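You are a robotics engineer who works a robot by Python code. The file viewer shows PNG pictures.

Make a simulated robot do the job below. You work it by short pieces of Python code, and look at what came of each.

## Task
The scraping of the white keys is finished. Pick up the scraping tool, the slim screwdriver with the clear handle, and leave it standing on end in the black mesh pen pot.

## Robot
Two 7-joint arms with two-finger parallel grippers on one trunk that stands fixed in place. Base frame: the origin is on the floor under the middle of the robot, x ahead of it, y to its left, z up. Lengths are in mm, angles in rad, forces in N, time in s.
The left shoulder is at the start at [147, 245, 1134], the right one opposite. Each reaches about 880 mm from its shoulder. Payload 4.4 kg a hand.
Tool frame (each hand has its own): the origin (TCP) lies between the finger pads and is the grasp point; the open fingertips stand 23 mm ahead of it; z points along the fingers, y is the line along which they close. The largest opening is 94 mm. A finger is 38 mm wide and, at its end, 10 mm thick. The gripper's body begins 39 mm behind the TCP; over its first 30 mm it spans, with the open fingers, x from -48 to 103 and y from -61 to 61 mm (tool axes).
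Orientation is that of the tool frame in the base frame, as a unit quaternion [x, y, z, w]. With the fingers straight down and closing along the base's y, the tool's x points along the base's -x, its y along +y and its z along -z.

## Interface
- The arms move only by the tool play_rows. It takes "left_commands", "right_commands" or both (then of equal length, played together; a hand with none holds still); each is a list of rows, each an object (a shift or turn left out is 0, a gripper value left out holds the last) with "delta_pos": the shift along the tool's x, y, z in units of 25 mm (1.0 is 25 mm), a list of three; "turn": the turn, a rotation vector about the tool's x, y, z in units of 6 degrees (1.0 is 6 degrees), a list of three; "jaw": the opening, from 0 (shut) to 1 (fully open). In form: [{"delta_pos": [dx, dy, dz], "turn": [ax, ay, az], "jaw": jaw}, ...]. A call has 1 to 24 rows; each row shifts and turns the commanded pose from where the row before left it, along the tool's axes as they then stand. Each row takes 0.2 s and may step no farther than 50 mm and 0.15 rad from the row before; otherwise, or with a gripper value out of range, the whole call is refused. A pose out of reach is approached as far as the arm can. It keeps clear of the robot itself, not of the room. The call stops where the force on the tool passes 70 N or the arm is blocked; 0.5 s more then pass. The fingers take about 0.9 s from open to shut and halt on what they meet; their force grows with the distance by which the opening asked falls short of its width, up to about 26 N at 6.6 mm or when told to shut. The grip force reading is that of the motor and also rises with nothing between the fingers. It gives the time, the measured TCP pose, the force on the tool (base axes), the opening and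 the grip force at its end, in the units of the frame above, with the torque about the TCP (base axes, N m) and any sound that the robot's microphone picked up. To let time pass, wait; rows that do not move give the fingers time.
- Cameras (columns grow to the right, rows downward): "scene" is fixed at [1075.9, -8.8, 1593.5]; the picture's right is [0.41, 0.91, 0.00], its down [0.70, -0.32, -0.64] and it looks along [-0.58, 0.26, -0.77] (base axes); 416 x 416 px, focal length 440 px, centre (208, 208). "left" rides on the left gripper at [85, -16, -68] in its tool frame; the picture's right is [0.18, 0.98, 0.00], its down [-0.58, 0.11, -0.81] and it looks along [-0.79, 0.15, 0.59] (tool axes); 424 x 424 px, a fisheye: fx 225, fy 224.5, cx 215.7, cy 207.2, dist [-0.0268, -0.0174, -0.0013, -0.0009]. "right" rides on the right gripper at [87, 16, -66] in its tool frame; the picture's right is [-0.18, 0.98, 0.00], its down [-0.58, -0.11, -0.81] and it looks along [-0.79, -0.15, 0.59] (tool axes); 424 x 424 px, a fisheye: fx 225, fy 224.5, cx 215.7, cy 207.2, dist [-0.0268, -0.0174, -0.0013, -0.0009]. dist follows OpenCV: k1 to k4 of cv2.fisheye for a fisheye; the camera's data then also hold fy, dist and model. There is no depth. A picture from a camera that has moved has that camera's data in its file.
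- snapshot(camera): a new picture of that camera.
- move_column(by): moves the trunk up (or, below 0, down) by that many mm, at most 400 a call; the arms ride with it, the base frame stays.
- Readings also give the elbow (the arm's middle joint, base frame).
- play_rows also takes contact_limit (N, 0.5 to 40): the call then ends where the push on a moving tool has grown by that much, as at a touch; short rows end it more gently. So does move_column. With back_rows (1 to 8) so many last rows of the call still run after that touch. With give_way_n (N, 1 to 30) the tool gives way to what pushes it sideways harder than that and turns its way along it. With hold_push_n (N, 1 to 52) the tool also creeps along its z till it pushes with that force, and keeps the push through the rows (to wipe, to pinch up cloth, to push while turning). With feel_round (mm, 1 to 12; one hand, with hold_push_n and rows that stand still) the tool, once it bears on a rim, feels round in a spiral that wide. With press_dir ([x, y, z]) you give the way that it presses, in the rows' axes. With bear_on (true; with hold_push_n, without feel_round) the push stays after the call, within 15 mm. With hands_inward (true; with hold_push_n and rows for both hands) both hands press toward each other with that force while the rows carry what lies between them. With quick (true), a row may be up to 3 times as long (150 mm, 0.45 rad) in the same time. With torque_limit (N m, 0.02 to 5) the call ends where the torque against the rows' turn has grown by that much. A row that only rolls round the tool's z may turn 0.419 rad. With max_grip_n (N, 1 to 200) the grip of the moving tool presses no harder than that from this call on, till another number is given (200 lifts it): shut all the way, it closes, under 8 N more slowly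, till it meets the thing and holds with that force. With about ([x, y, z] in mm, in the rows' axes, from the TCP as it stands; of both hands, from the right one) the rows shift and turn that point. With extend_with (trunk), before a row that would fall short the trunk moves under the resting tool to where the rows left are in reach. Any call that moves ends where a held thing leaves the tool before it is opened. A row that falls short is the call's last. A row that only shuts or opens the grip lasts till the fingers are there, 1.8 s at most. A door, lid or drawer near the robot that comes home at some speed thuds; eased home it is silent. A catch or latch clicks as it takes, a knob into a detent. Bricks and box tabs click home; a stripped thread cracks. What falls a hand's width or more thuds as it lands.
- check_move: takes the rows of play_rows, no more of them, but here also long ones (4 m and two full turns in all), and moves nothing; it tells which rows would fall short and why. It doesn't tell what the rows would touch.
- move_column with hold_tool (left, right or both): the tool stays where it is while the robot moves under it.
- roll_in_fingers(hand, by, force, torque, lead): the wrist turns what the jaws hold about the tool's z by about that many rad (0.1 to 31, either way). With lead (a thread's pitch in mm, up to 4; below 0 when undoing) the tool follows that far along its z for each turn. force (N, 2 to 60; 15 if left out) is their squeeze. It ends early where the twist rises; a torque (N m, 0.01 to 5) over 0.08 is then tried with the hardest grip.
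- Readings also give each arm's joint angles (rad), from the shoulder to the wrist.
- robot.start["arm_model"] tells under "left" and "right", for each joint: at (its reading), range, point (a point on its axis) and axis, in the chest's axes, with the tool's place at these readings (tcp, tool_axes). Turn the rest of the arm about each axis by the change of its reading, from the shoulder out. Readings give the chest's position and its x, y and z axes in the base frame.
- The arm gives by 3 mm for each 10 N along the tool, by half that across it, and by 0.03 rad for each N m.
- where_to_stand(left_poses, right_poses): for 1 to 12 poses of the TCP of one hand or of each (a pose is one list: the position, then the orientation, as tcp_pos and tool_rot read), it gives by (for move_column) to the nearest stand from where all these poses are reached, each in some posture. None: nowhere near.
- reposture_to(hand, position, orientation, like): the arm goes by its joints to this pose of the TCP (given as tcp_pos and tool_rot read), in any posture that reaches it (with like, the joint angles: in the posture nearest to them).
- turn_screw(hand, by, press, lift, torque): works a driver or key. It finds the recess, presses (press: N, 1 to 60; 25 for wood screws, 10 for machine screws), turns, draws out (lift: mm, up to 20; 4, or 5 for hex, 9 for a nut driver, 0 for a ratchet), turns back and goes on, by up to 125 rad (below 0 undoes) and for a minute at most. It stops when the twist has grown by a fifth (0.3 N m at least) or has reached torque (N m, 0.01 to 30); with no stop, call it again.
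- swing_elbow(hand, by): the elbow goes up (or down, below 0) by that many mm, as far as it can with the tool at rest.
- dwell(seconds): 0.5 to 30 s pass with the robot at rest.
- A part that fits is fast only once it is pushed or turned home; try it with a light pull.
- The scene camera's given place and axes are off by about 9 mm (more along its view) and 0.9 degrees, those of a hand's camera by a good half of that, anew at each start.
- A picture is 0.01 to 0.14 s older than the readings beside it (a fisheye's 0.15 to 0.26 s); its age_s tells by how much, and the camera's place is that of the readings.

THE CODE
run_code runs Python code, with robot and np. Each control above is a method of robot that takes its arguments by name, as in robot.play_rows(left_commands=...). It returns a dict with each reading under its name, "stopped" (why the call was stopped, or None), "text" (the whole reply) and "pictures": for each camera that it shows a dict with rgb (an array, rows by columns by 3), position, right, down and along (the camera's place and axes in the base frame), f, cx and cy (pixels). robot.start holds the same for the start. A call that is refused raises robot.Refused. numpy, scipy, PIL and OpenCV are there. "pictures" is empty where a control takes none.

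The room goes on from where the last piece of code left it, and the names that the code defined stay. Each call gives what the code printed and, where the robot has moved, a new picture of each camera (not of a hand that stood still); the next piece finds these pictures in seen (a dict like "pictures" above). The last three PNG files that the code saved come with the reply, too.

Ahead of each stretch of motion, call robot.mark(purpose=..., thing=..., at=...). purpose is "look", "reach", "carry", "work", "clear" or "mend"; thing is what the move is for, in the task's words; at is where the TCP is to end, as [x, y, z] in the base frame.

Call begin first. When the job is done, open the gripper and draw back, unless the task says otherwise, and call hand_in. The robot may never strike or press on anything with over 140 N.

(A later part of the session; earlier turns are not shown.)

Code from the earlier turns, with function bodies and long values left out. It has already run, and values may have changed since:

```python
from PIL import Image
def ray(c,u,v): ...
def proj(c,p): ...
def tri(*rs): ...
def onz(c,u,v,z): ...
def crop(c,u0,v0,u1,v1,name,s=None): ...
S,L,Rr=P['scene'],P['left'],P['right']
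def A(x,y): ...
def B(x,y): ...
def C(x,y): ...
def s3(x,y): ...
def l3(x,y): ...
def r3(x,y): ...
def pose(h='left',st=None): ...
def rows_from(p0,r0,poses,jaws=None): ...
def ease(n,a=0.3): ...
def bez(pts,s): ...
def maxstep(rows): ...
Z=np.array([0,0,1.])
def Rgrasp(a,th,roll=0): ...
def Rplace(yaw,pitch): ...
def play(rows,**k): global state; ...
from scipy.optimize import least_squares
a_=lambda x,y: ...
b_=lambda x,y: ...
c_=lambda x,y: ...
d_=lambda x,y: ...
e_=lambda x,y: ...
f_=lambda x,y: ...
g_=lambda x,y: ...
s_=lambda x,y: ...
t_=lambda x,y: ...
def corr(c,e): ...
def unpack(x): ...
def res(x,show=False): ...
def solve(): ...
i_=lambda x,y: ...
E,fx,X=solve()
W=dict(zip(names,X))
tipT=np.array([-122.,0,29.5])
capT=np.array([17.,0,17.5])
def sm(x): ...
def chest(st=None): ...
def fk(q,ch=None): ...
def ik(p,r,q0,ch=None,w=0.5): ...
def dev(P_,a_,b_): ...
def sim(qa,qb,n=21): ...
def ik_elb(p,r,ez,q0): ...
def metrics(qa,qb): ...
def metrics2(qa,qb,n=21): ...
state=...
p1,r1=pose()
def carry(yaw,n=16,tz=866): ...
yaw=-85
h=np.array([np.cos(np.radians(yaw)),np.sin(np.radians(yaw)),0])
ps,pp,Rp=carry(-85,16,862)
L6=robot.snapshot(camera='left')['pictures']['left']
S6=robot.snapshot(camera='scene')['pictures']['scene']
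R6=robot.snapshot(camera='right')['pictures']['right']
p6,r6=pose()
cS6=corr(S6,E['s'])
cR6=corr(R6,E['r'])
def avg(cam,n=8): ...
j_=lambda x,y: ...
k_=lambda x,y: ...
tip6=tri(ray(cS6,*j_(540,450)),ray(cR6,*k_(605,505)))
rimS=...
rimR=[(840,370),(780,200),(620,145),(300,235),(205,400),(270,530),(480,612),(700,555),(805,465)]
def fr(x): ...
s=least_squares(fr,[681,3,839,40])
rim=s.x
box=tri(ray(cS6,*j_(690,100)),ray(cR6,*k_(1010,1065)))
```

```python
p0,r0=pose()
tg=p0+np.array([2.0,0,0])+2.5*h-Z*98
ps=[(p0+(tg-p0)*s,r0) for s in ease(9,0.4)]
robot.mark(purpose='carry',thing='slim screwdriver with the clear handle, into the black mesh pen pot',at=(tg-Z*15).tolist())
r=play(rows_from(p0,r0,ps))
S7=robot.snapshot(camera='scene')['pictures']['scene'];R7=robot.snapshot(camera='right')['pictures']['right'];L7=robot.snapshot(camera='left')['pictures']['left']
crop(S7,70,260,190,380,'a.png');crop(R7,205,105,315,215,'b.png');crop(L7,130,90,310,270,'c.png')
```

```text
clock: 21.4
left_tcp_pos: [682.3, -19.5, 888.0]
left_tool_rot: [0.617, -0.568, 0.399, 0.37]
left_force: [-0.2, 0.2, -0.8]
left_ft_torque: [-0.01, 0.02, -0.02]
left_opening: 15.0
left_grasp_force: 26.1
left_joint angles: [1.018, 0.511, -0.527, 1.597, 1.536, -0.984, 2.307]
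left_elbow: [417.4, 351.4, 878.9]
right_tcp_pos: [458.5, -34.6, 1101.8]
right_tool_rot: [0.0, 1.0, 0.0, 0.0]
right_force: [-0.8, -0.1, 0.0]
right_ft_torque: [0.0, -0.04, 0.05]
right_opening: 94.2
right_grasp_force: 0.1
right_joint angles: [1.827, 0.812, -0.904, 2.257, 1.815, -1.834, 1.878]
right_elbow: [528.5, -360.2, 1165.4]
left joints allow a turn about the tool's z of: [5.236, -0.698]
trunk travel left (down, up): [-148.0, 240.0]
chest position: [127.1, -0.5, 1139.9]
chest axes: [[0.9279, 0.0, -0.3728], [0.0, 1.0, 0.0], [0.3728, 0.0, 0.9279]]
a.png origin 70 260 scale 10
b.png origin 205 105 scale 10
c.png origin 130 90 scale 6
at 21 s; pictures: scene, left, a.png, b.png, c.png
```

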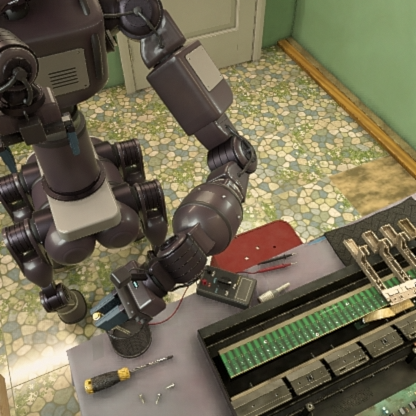

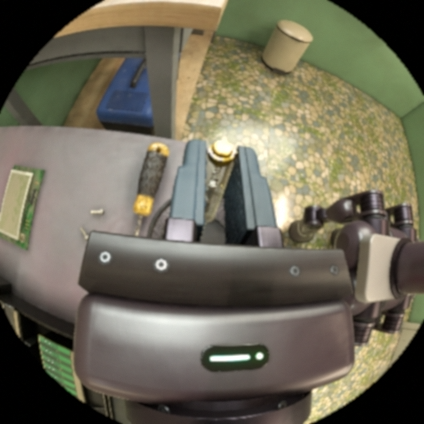

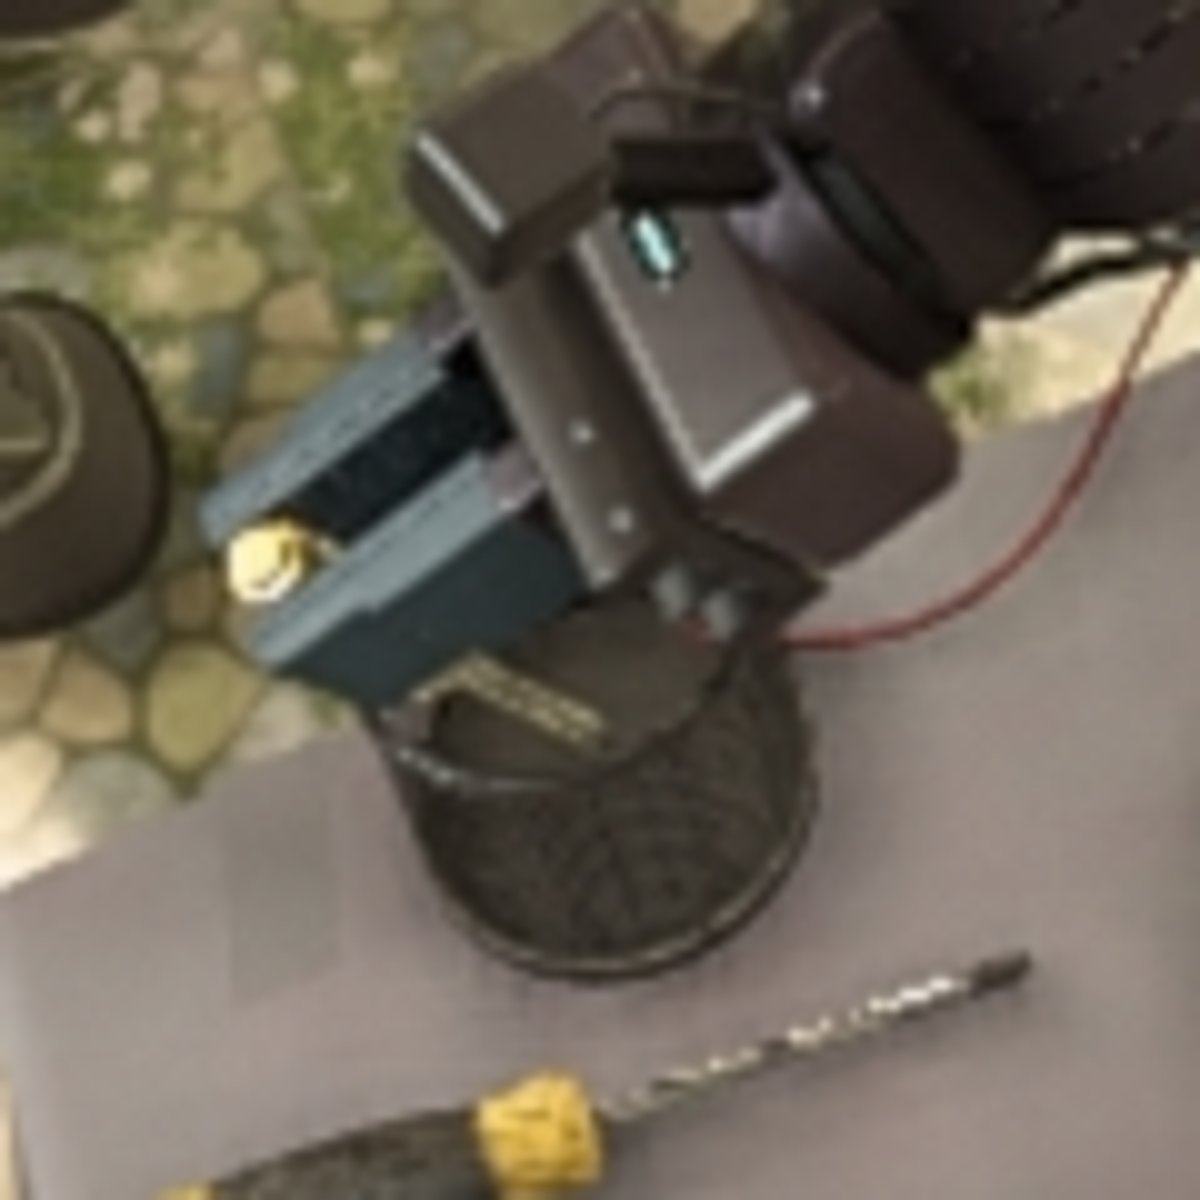

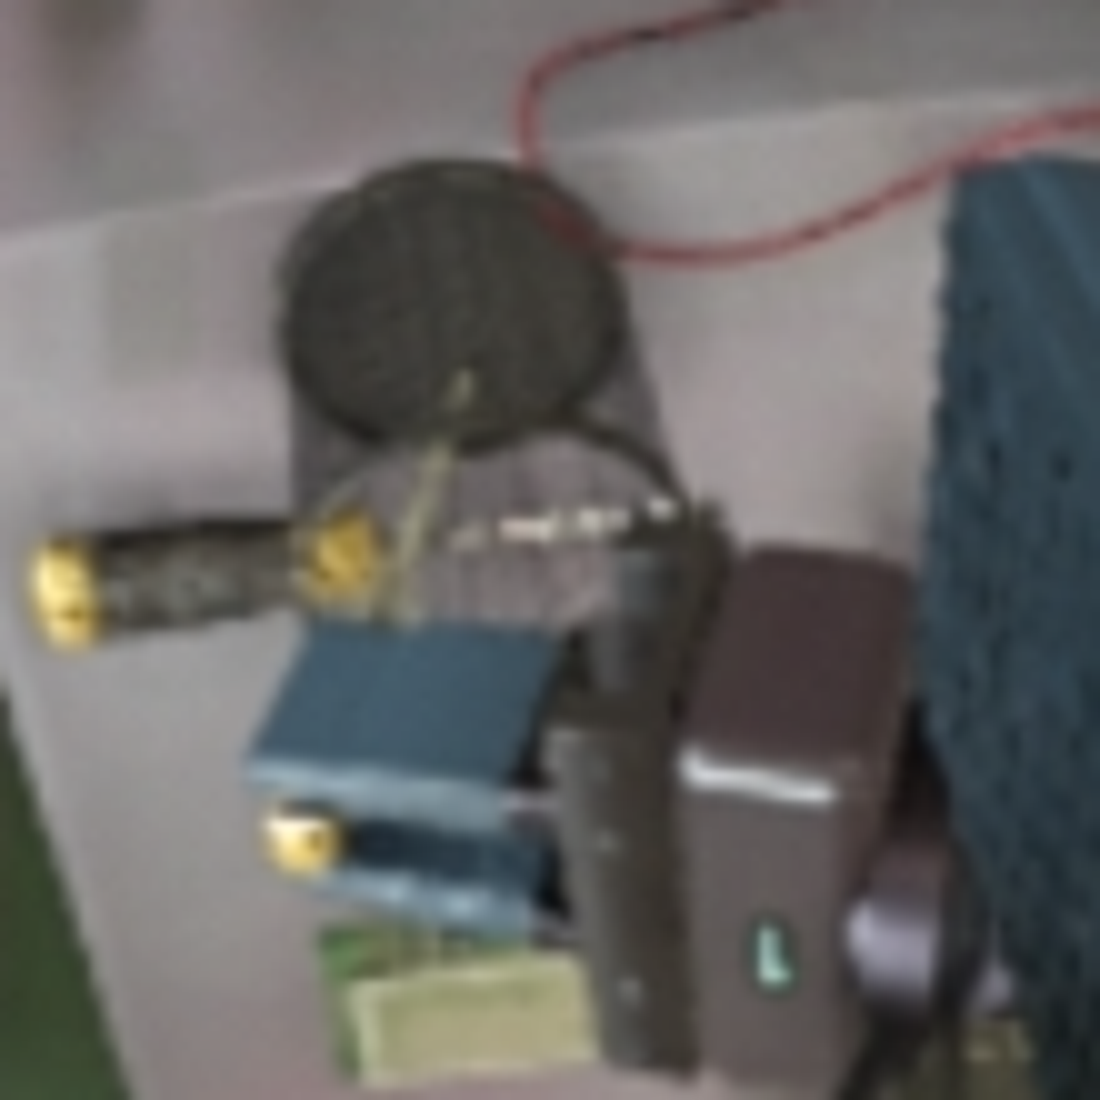

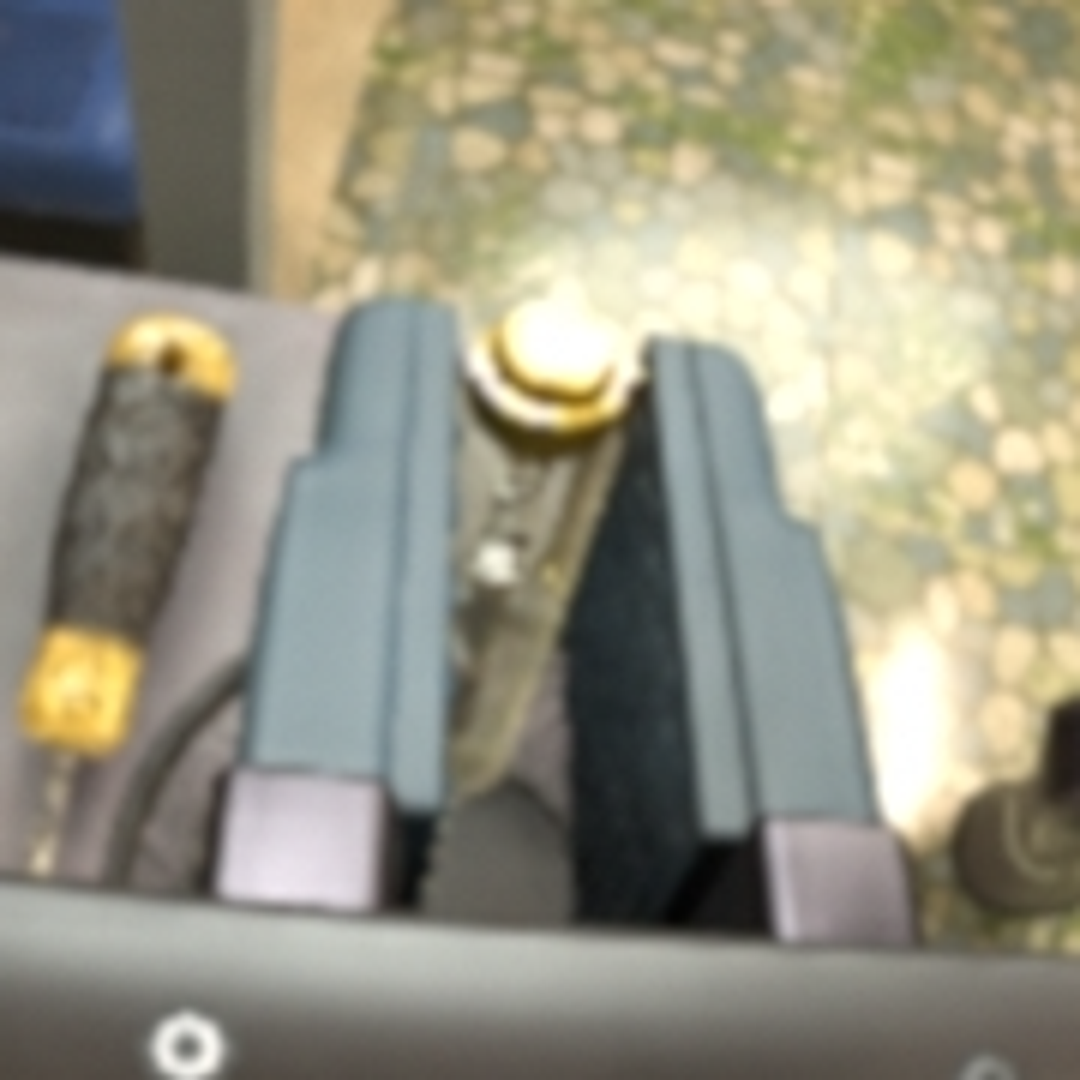

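```python
p0,r0=pose()
d=np.cumsum([2.5,3,2.5,2,1.5,1.5,1.2,1.2,1.2,1.2,1.2,1.2,1.2])
r=play(rows_from(p0,r0,[(p0-Z*x,r0) for x in d]),contact_limit=2)
S8=robot.snapshot(camera='scene')['pictures']['scene'];R8=robot.snapshot(camera='right')['pictures']['right'];L8=robot.snapshot(camera='left')['pictures']['left']
crop(S8,70,260,190,380,'a.png');crop(R8,205,105,315,215,'b.png');crop(L8,130,90,310,270,'c.png')
p8,r8=pose();print(p8+r8.apply(tipT))
```

```text
clock: 23.4
left_tcp_pos: [683.3, -20.0, 874.7]
left_tool_rot: [0.617, -0.569, 0.399, 0.37]
left_force: [-0.2, 1.0, 0.7]
left_ft_torque: [0.04, 0.05, 0.02]
left_opening: 15.0
left_grasp_force: 25.9
left_joint angles: [1.004, 0.503, -0.531, 1.576, 1.539, -0.979, 2.276]
left_elbow: [414.6, 348.9, 875.2]
right_tcp_pos: [458.4, -34.6, 1101.6]
right_tool_rot: [0.0, 1.0, 0.0, -0.001]
right_force: [0.4, -0.2, -0.4]
right_ft_torque: [-0.04, -0.02, 0.03]
right_opening: 94.2
right_grasp_force: 0.0
right_joint angles: [1.826, 0.812, -0.904, 2.257, 1.815, -1.834, 1.878]
right_elbow: [527.9, -360.0, 1166.7]
left joints allow a turn about the tool's z of: [5.236, -0.698]
trunk travel left (down, up): [-148.0, 241.0]
chest position: [127.1, -0.5, 1139.8]
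chest axes: [[0.9279, 0.0, -0.3729], [0.0, 1.0, 0.0], [0.3729, 0.0, 0.9279]]
stopped in row 8 (left hand): the force on the tool changed by as much as was asked; the commanded pose now lies on the row's line, as far along as the tool got
a.png origin 70 260 scale 10
b.png origin 205 105 scale 10
c.png origin 130 90 scale 6
[681.2   2.8 751.3]
at 23 s; pictures: scene, left, a.png, b.png, c.png
```

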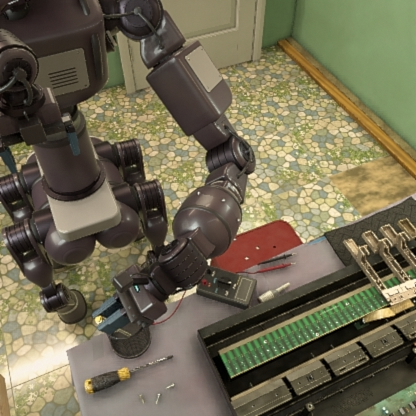

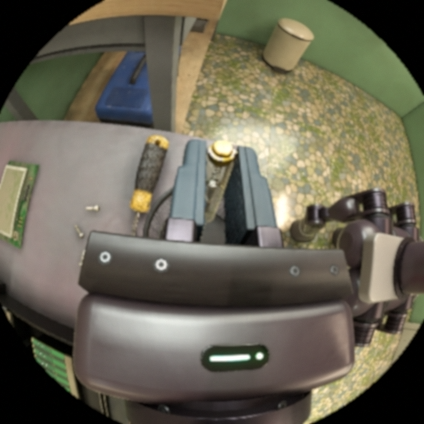

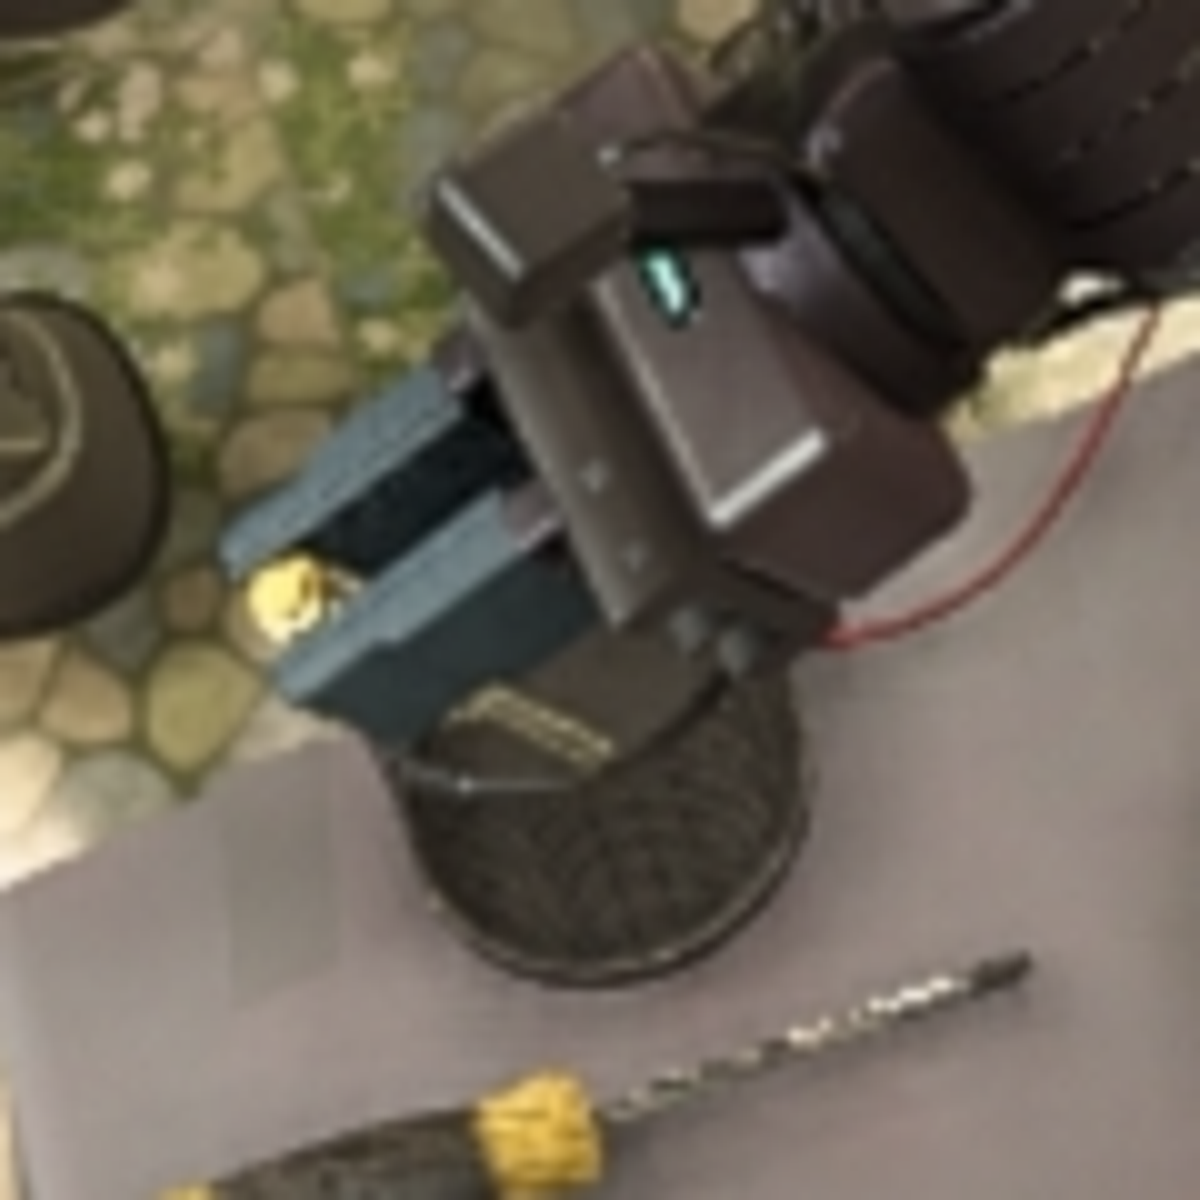

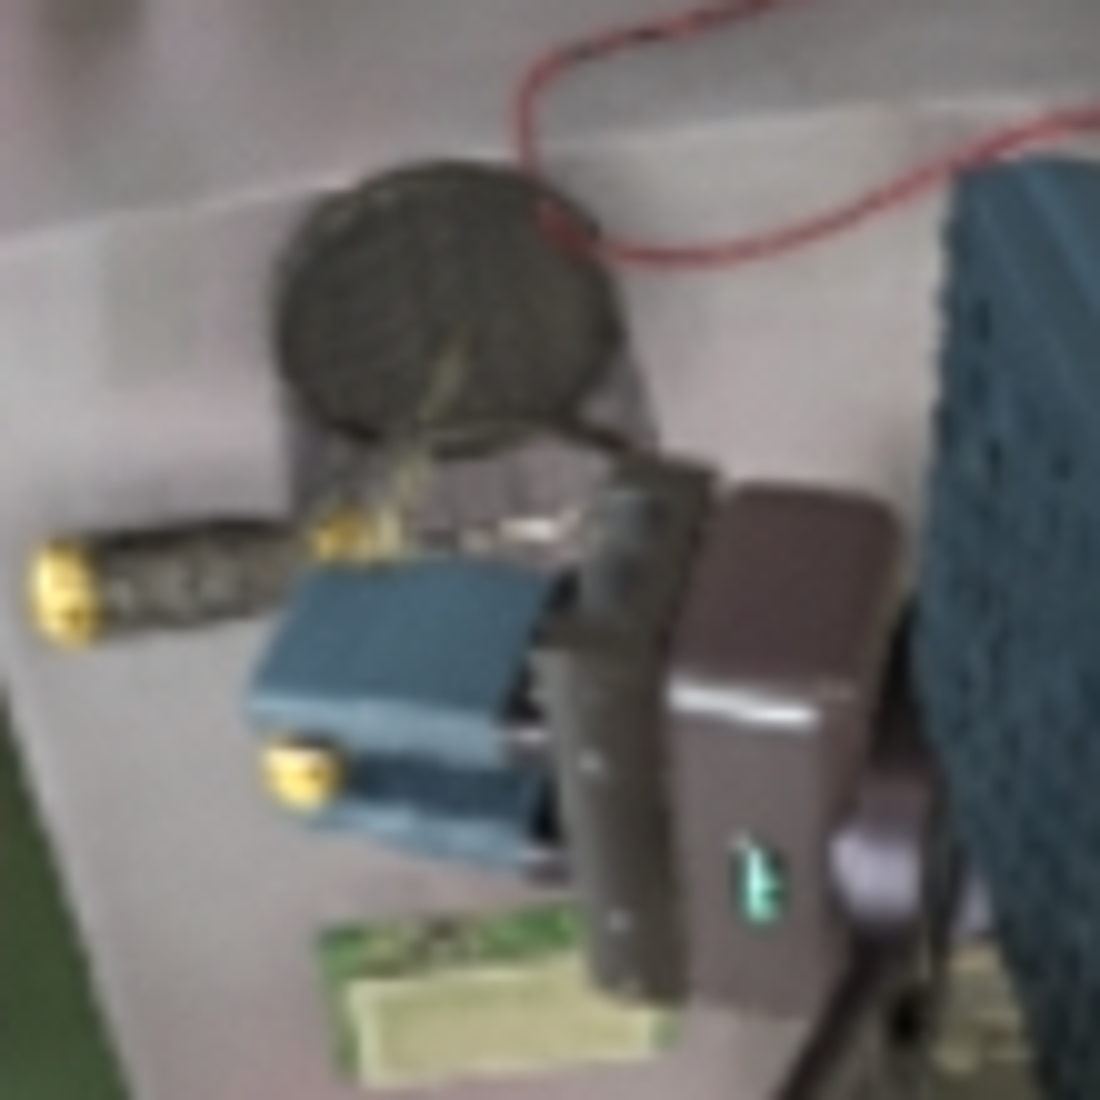

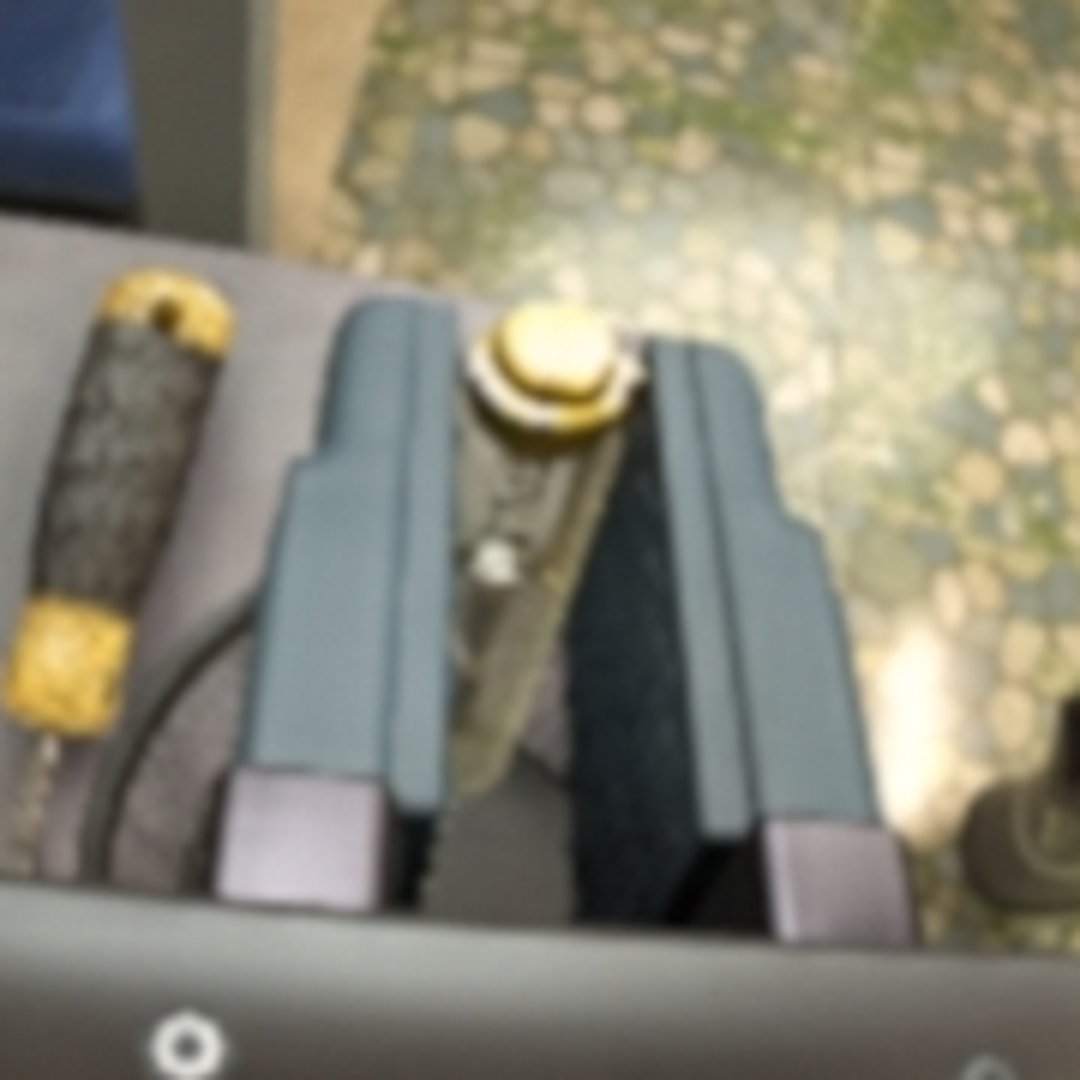

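```python
robot.mark(purpose='clear',thing='slim screwdriver with the clear handle',at=[660,110,990])
r=play([{'jaw':0.2},{'jaw':0.28},{'jaw':0.5}])
S9=robot.snapshot(camera='scene')['pictures']['scene'];R9=robot.snapshot(camera='right')['pictures']['right'];L9=robot.snapshot(camera='left')['pictures']['left']
crop(S9,70,260,190,380,'a.png');crop(R9,205,105,315,215,'b.png');crop(L9,130,90,310,270,'c.png')
```

```text
clock: 24.6
left_tcp_pos: [683.0, -20.2, 874.8]
left_tool_rot: [0.618, -0.568, 0.398, 0.369]
left_force: [-0.5, 1.3, 1.2]
left_mean force: [-0.06, 0.27, 0.75]
left_ft_torque: [0.01, 0.01, -0.01]
left_opening: 46.6
left_grasp_force: 0.1
left_joint angles: [1.004, 0.503, -0.531, 1.578, 1.538, -0.979, 2.279]
left_elbow: [410.6, 351.1, 870.3]
right_tcp_pos: [458.4, -34.6, 1101.8]
right_tool_rot: [0.0, 1.0, 0.0, 0.0]
right_force: [-0.1, -1.0, -0.2]
right_mean force: [0.14, -0.1, 0.13]
right_ft_torque: [-0.01, 0.0, -0.01]
right_opening: 94.2
right_grasp_force: 0.0
right_joint angles: [1.826, 0.812, -0.904, 2.257, 1.815, -1.834, 1.878]
right_elbow: [528.5, -361.5, 1167.0]
left joints allow a turn about the tool's z of: [5.236, -0.698]
trunk travel left (down, up): [-148.0, 241.0]
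chest position: [127.1, -0.5, 1139.9]
chest axes: [[0.9279, 0.0, -0.3728], [0.0, 1.0, 0.0], [0.3728, 0.0, 0.9279]]
a.png origin 70 260 scale 10
b.png origin 205 105 scale 10
c.png origin 130 90 scale 6
at 25 s; pictures: scene, left, a.png, b.png, c.png
```

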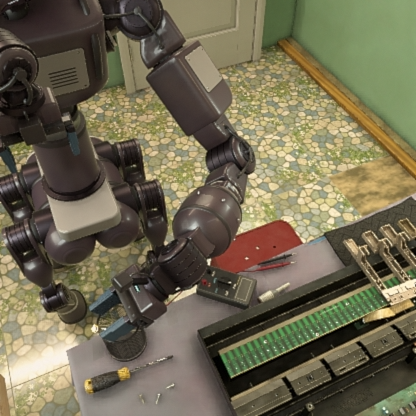

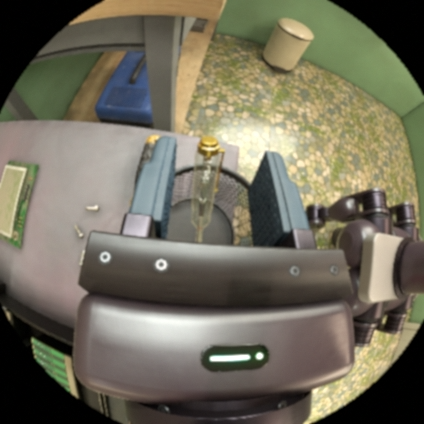

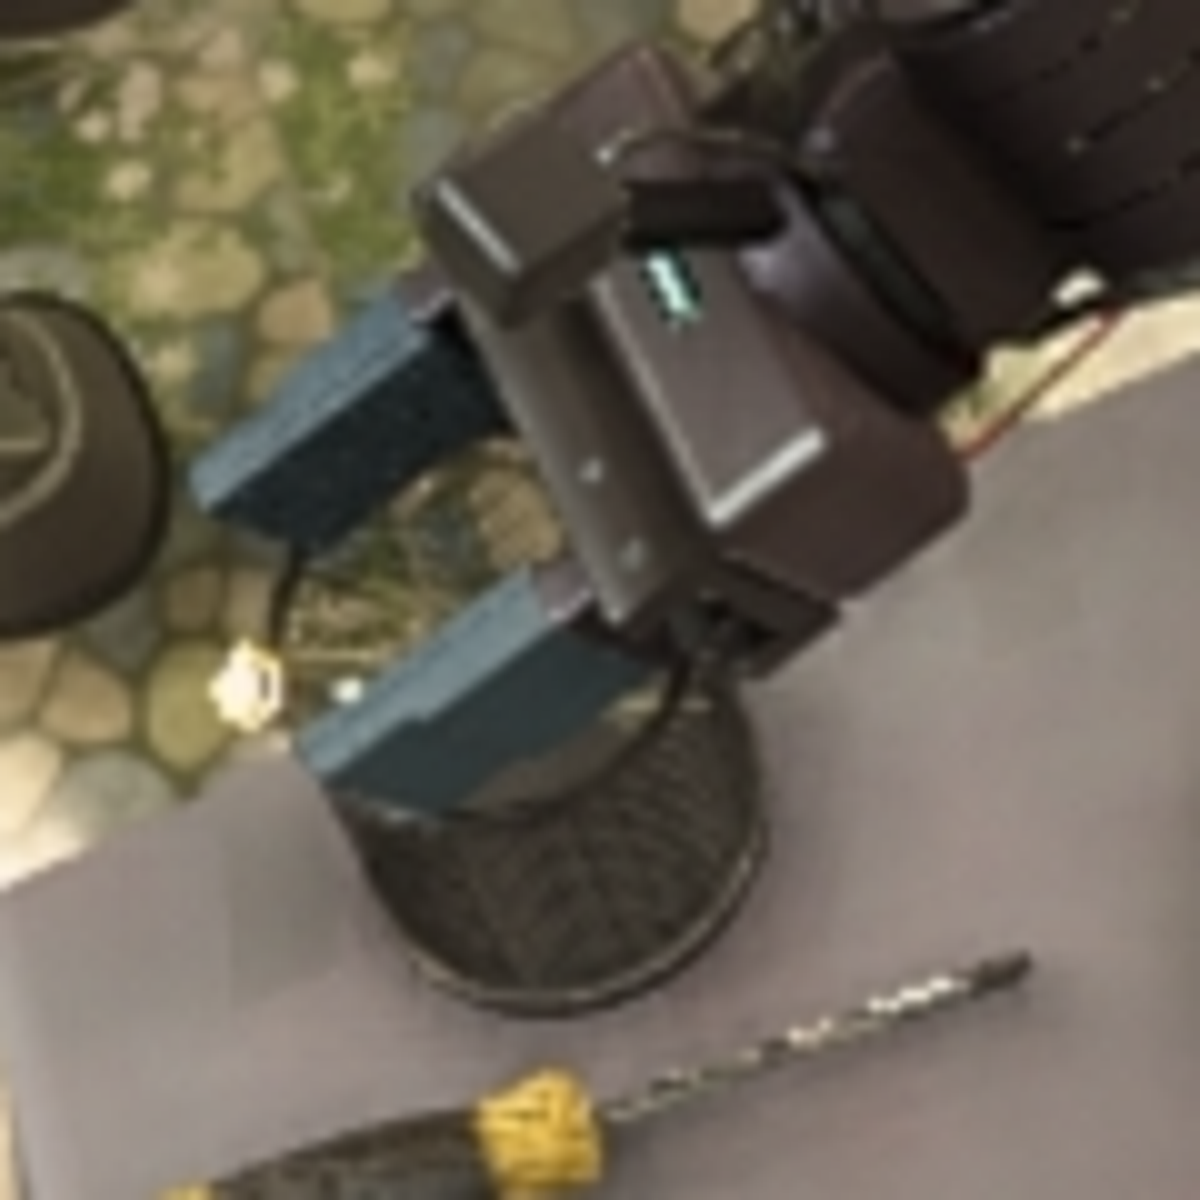

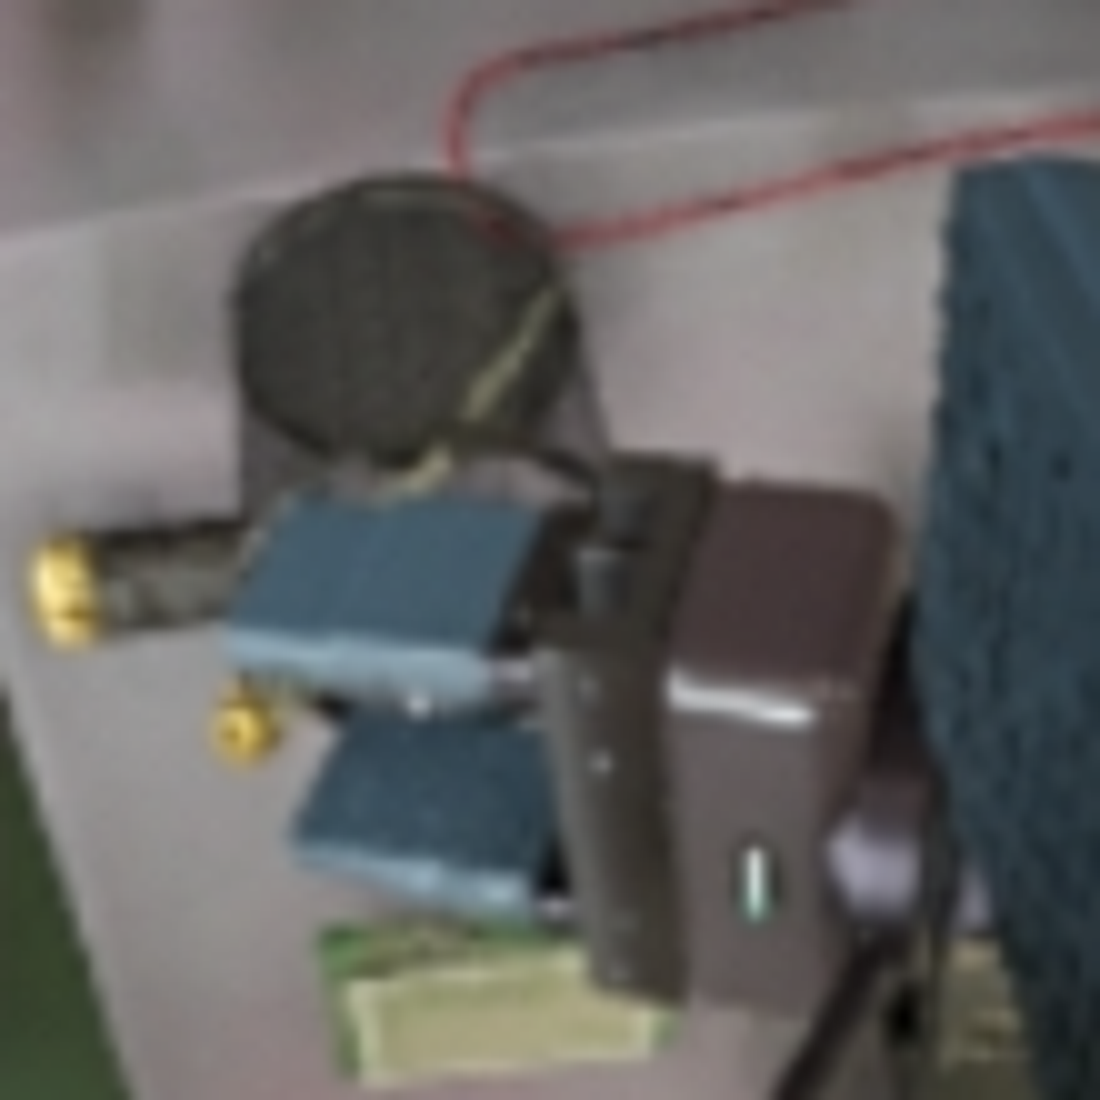

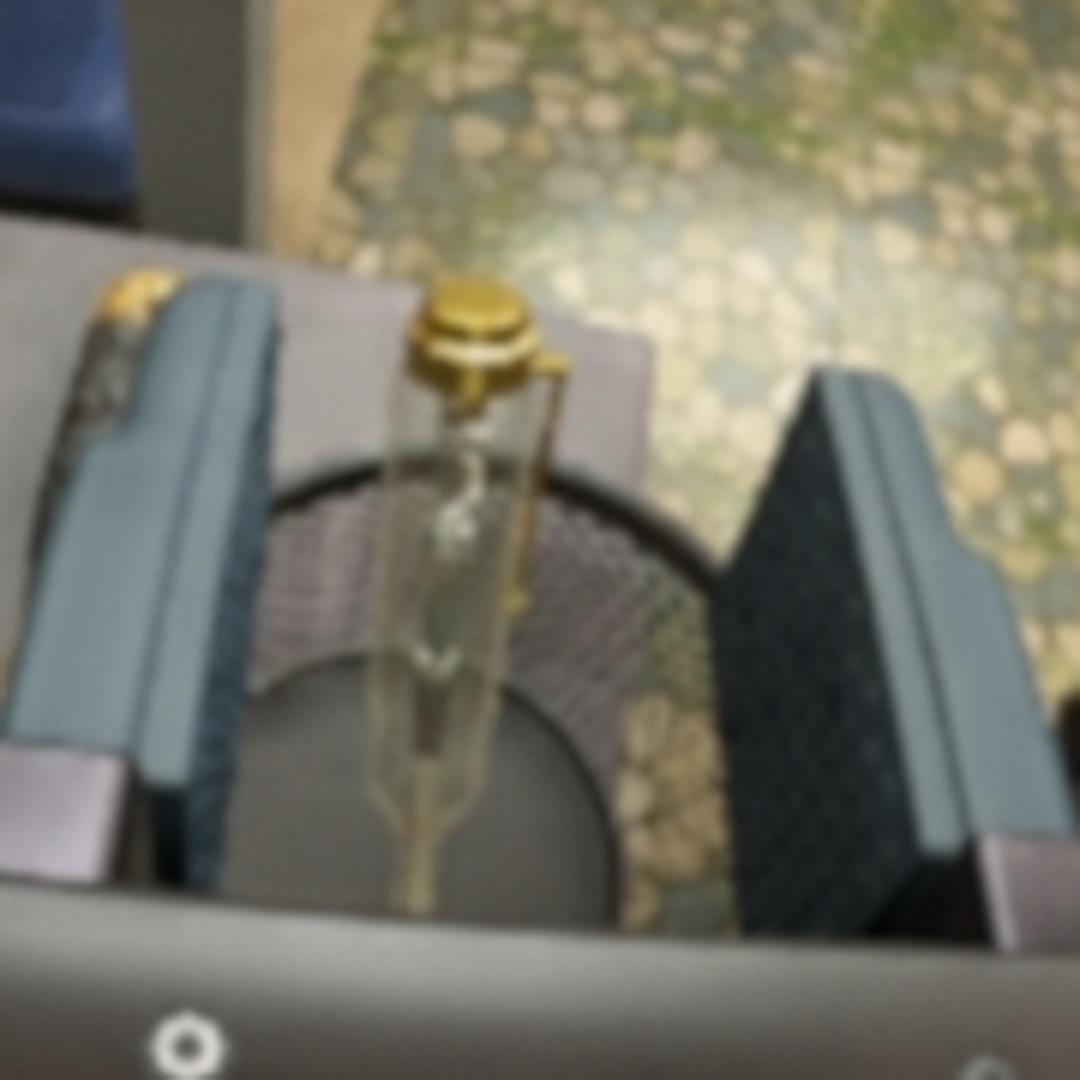

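```python
p0,r0=pose()
tg=np.array([660,110,1000.])
ps=[(bez([p0,p0+[-2,25,45],tg],s),r0) for s in ease(9,0.4)]
rows=rows_from(p0,r0,ps,[None,None,None,0.7,0.9,1,1,1,1])
print(maxstep(rows),robot.check_move(left_commands=rows)['text'])
r=play(rows)
S10=robot.snapshot(camera='scene')['pictures']['scene'];R10=robot.snapshot(camera='right')['pictures']['right'];L10=robot.snapshot(camera='left')['pictures']['left']
crop(S10,70,260,190,380,'a.png');crop(R10,205,105,315,215,'b.png');crop(L10,130,90,310,270,'c.png')
```

```text
(np.float64(32.42469227883086), np.float64(0.0)) every row is in reach
clock: 28.6
left_tcp_pos: [659.5, 113.1, 1000.0]
left_tool_rot: [0.618, -0.568, 0.399, 0.368]
left_force: [1.1, -0.5, 0.1]
left_ft_torque: [0.01, 0.01, -0.02]
left_opening: 93.7
left_grasp_force: 0.1
left_joint angles: [0.962, 0.791, -0.293, 1.843, 1.745, -1.155, 2.419]
left_elbow: [396.0, 452.0, 922.5]
right_tcp_pos: [458.5, -34.6, 1101.6]
right_tool_rot: [0.0, 1.0, 0.0, -0.001]
right_force: [0.4, 1.0, 0.6]
right_ft_torque: [0.03, 0.02, -0.03]
right_opening: 94.2
right_grasp_force: 0.1
right_joint angles: [1.826, 0.812, -0.904, 2.257, 1.815, -1.833, 1.878]
right_elbow: [531.1, -360.1, 1166.1]
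left joints allow a turn about the tool's z of: [5.411, -1.222]
trunk travel left (down, up): [-148.0, 241.0]
chest position: [127.2, -0.5, 1139.8]
chest axes: [[0.9278, 0.0, -0.373], [0.0, 1.0, 0.0], [0.373, 0.0, 0.9278]]
a.png origin 70 260 scale 10
b.png origin 205 105 scale 10
c.png origin 130 90 scale 6
at 29 s; pictures: scene, left, a.png, b.png, c.png
```

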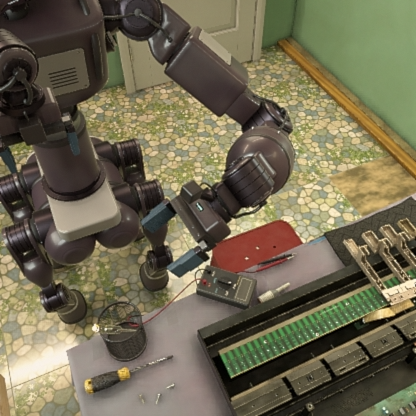

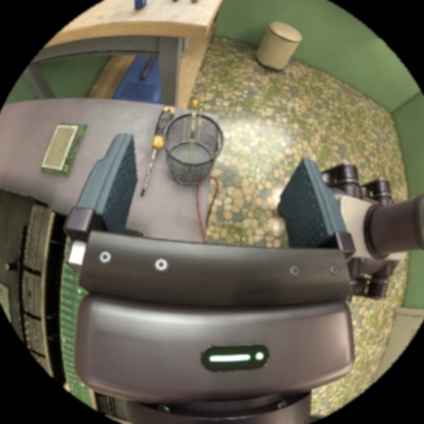

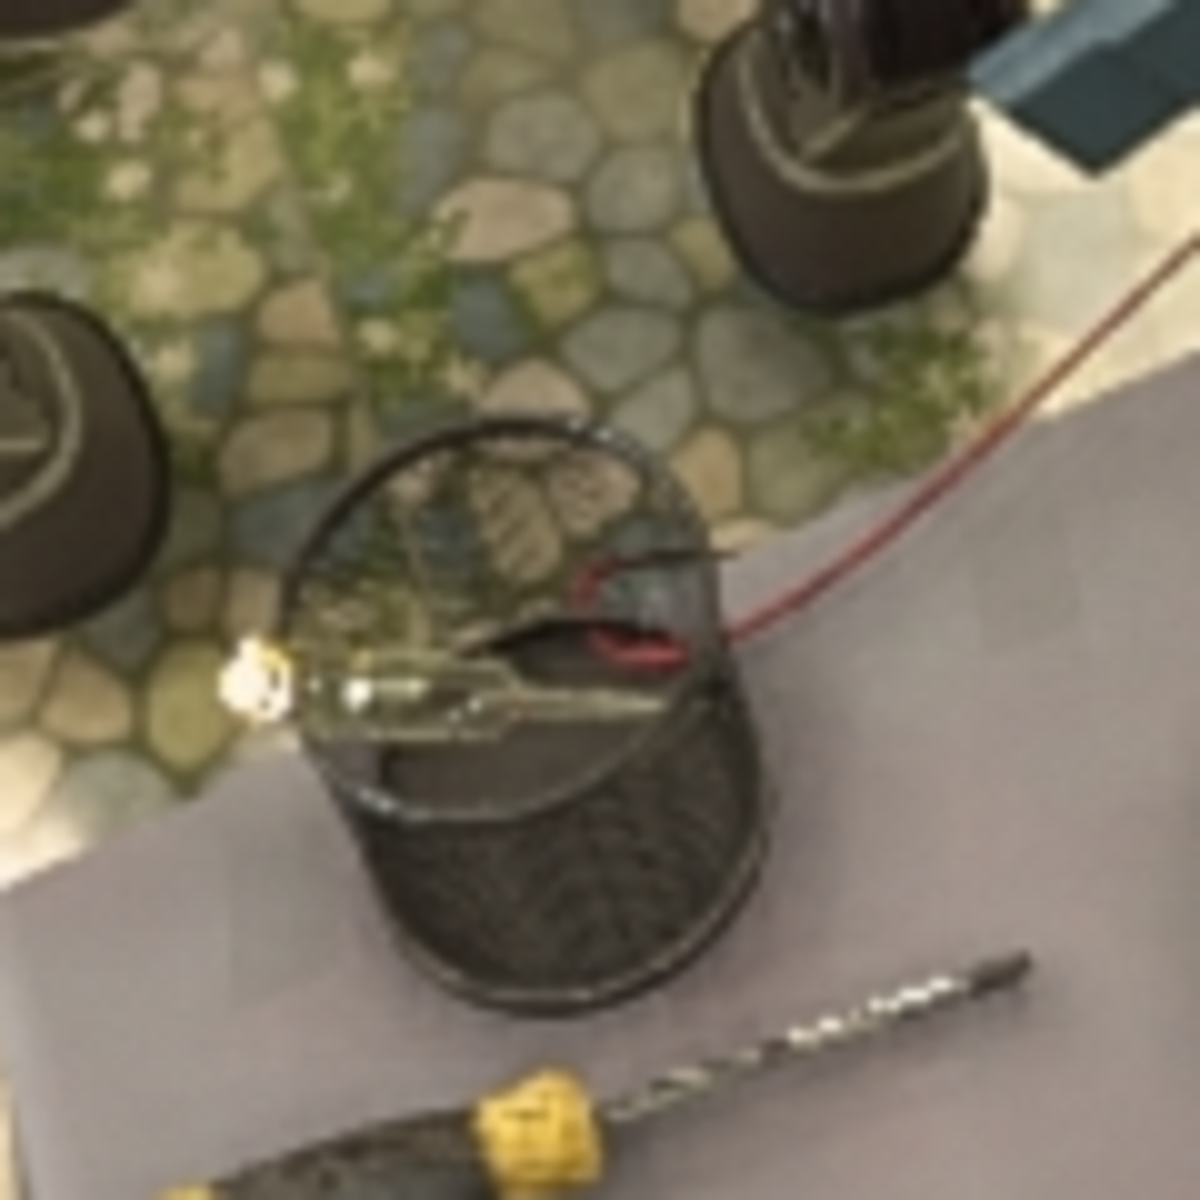

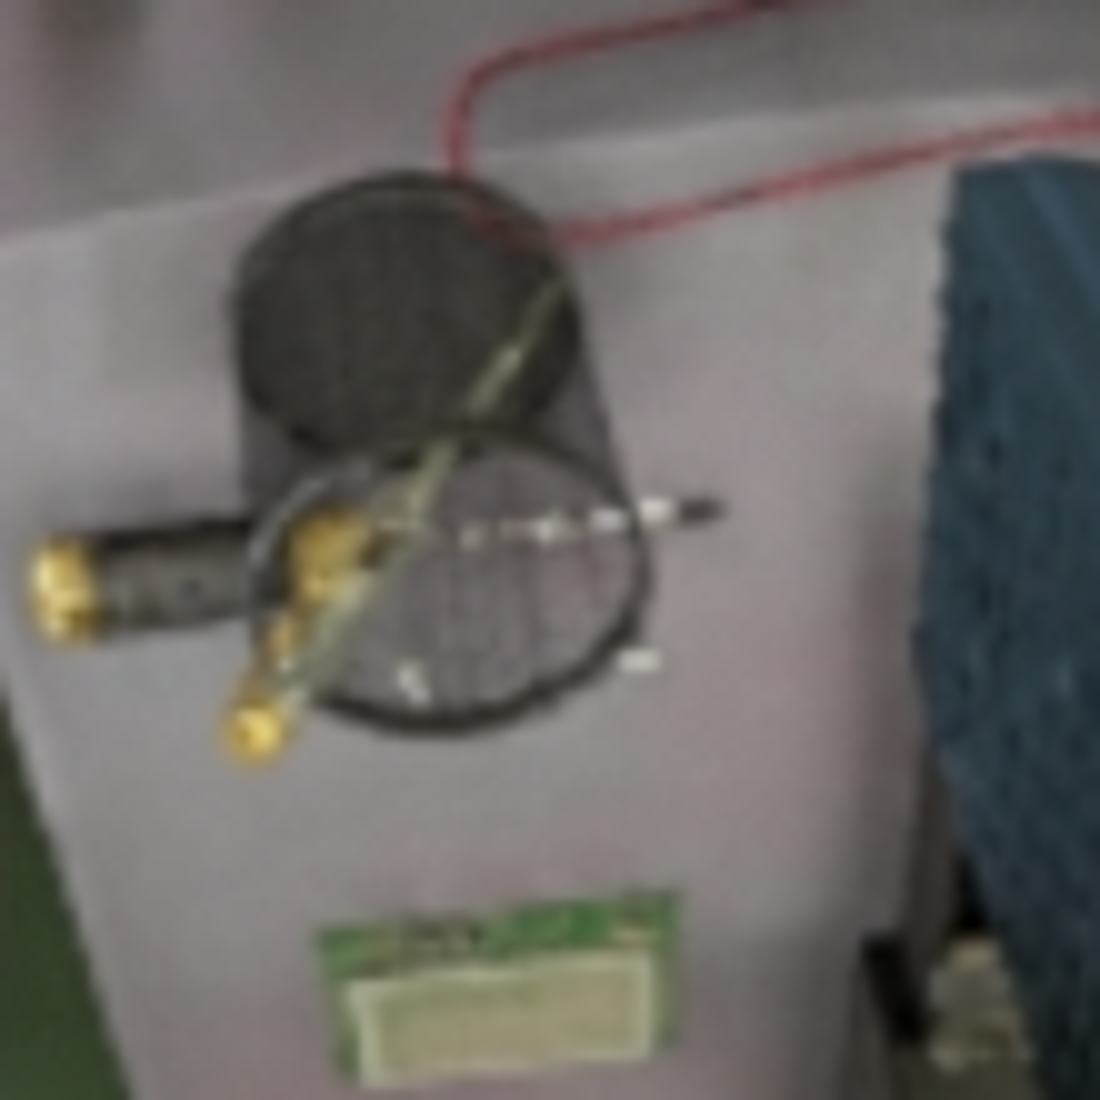

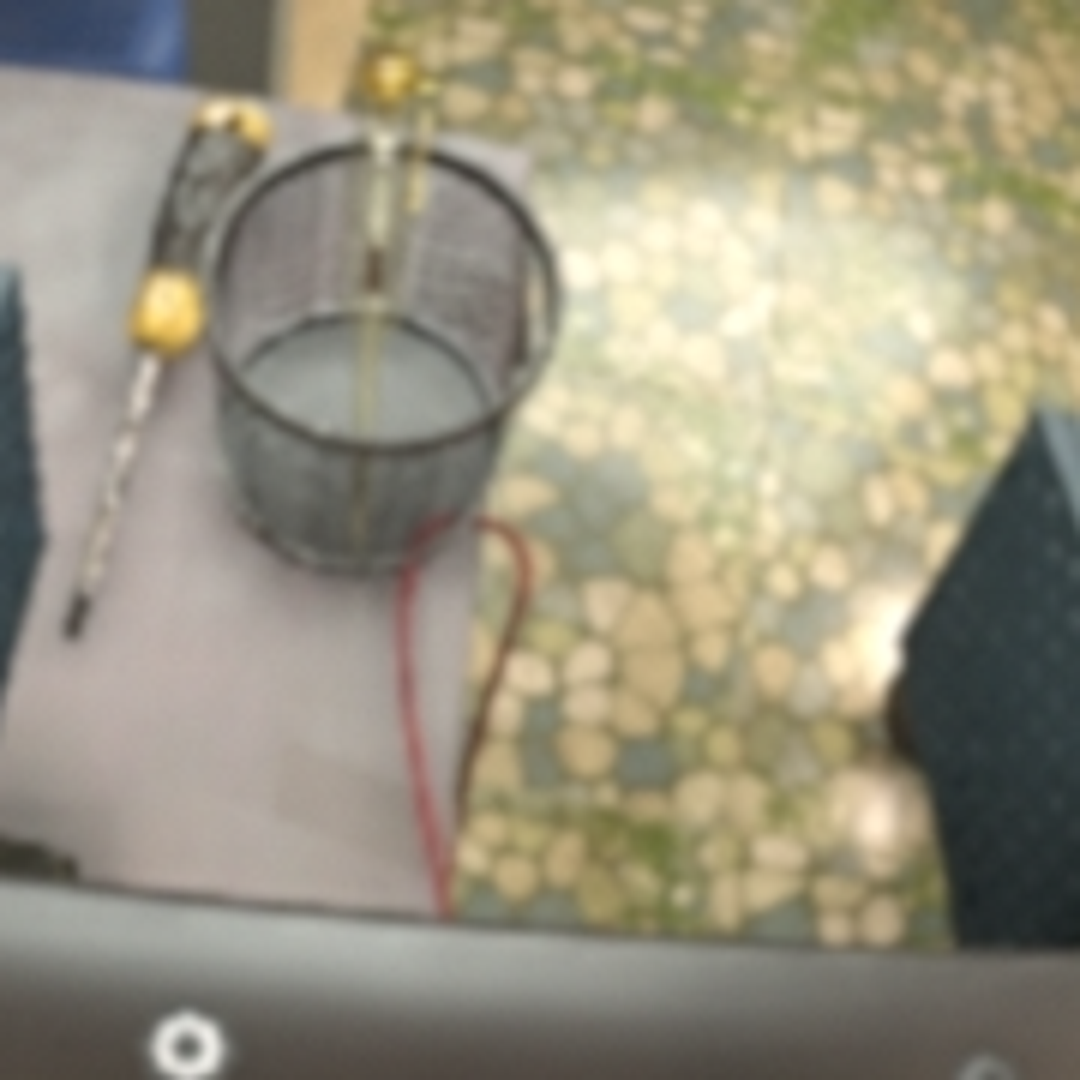

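```python
cS=corr(S10,E['s']);cR=corr(R10,E['r']);cL=corr(L10,E['l'])
m_=lambda x,y:(70+x/10,260+y/10);n_=lambda x,y:(205+x/10,105+y/10);o_=lambda x,y:(130+x/6,90+y/6)
cap=tri(ray(cS,*m_(255,682)),ray(cR,*n_(255,730)),ray(cL,*o_(390,75)));tip=tri(ray(cR,*n_(565,280)),ray(cL,*o_(357,552)))
pt=tri(ray(cS,*m_(502,620)),ray(cR,*n_(450,578)),ray(cL,*o_(385,292)))
print(cap,tip,pt);v=cap[0]-tip[0];print(np.linalg.norm(v),np.degrees(np.arccos(v[2]/np.linalg.norm(v))), 'pot shift',pt[0]-rim[:3])
def pair(c0,c1,box,name,s):
    w,hh=(box[2]-box[0])*s,(box[3]-box[1])*s
    im=Image.new('RGB',(w,2*hh))
    for i,c in enumerate((c0,c1)):im.paste(Image.fromarray(c['rgb']).crop(box).resize((w,hh),Image.BICUBIC),(0,i*hh))
    im.save(name)
pair(S,S10,(180,230,330,310),'a.png',8)
pair(Rr,R10,(240,60,424,160),'b.png',6)
pair(S,S10,(0,200,416,416),'c.png',3)
```

```text
(array([691.6, -49.4, 868.4]), [1.0, 1.0, 0.7]) (array([674.8,  28.1, 757.7]), [2.1, 2.1]) (array([683. ,  -7.5, 841.1]), [1.5, 0.8, 1.9])
136.14171252777962 35.617257218287904 pot shift [  0.9 -10.5  -1.9]
at 29 s; pictures: a.png, b.png, c.png
```

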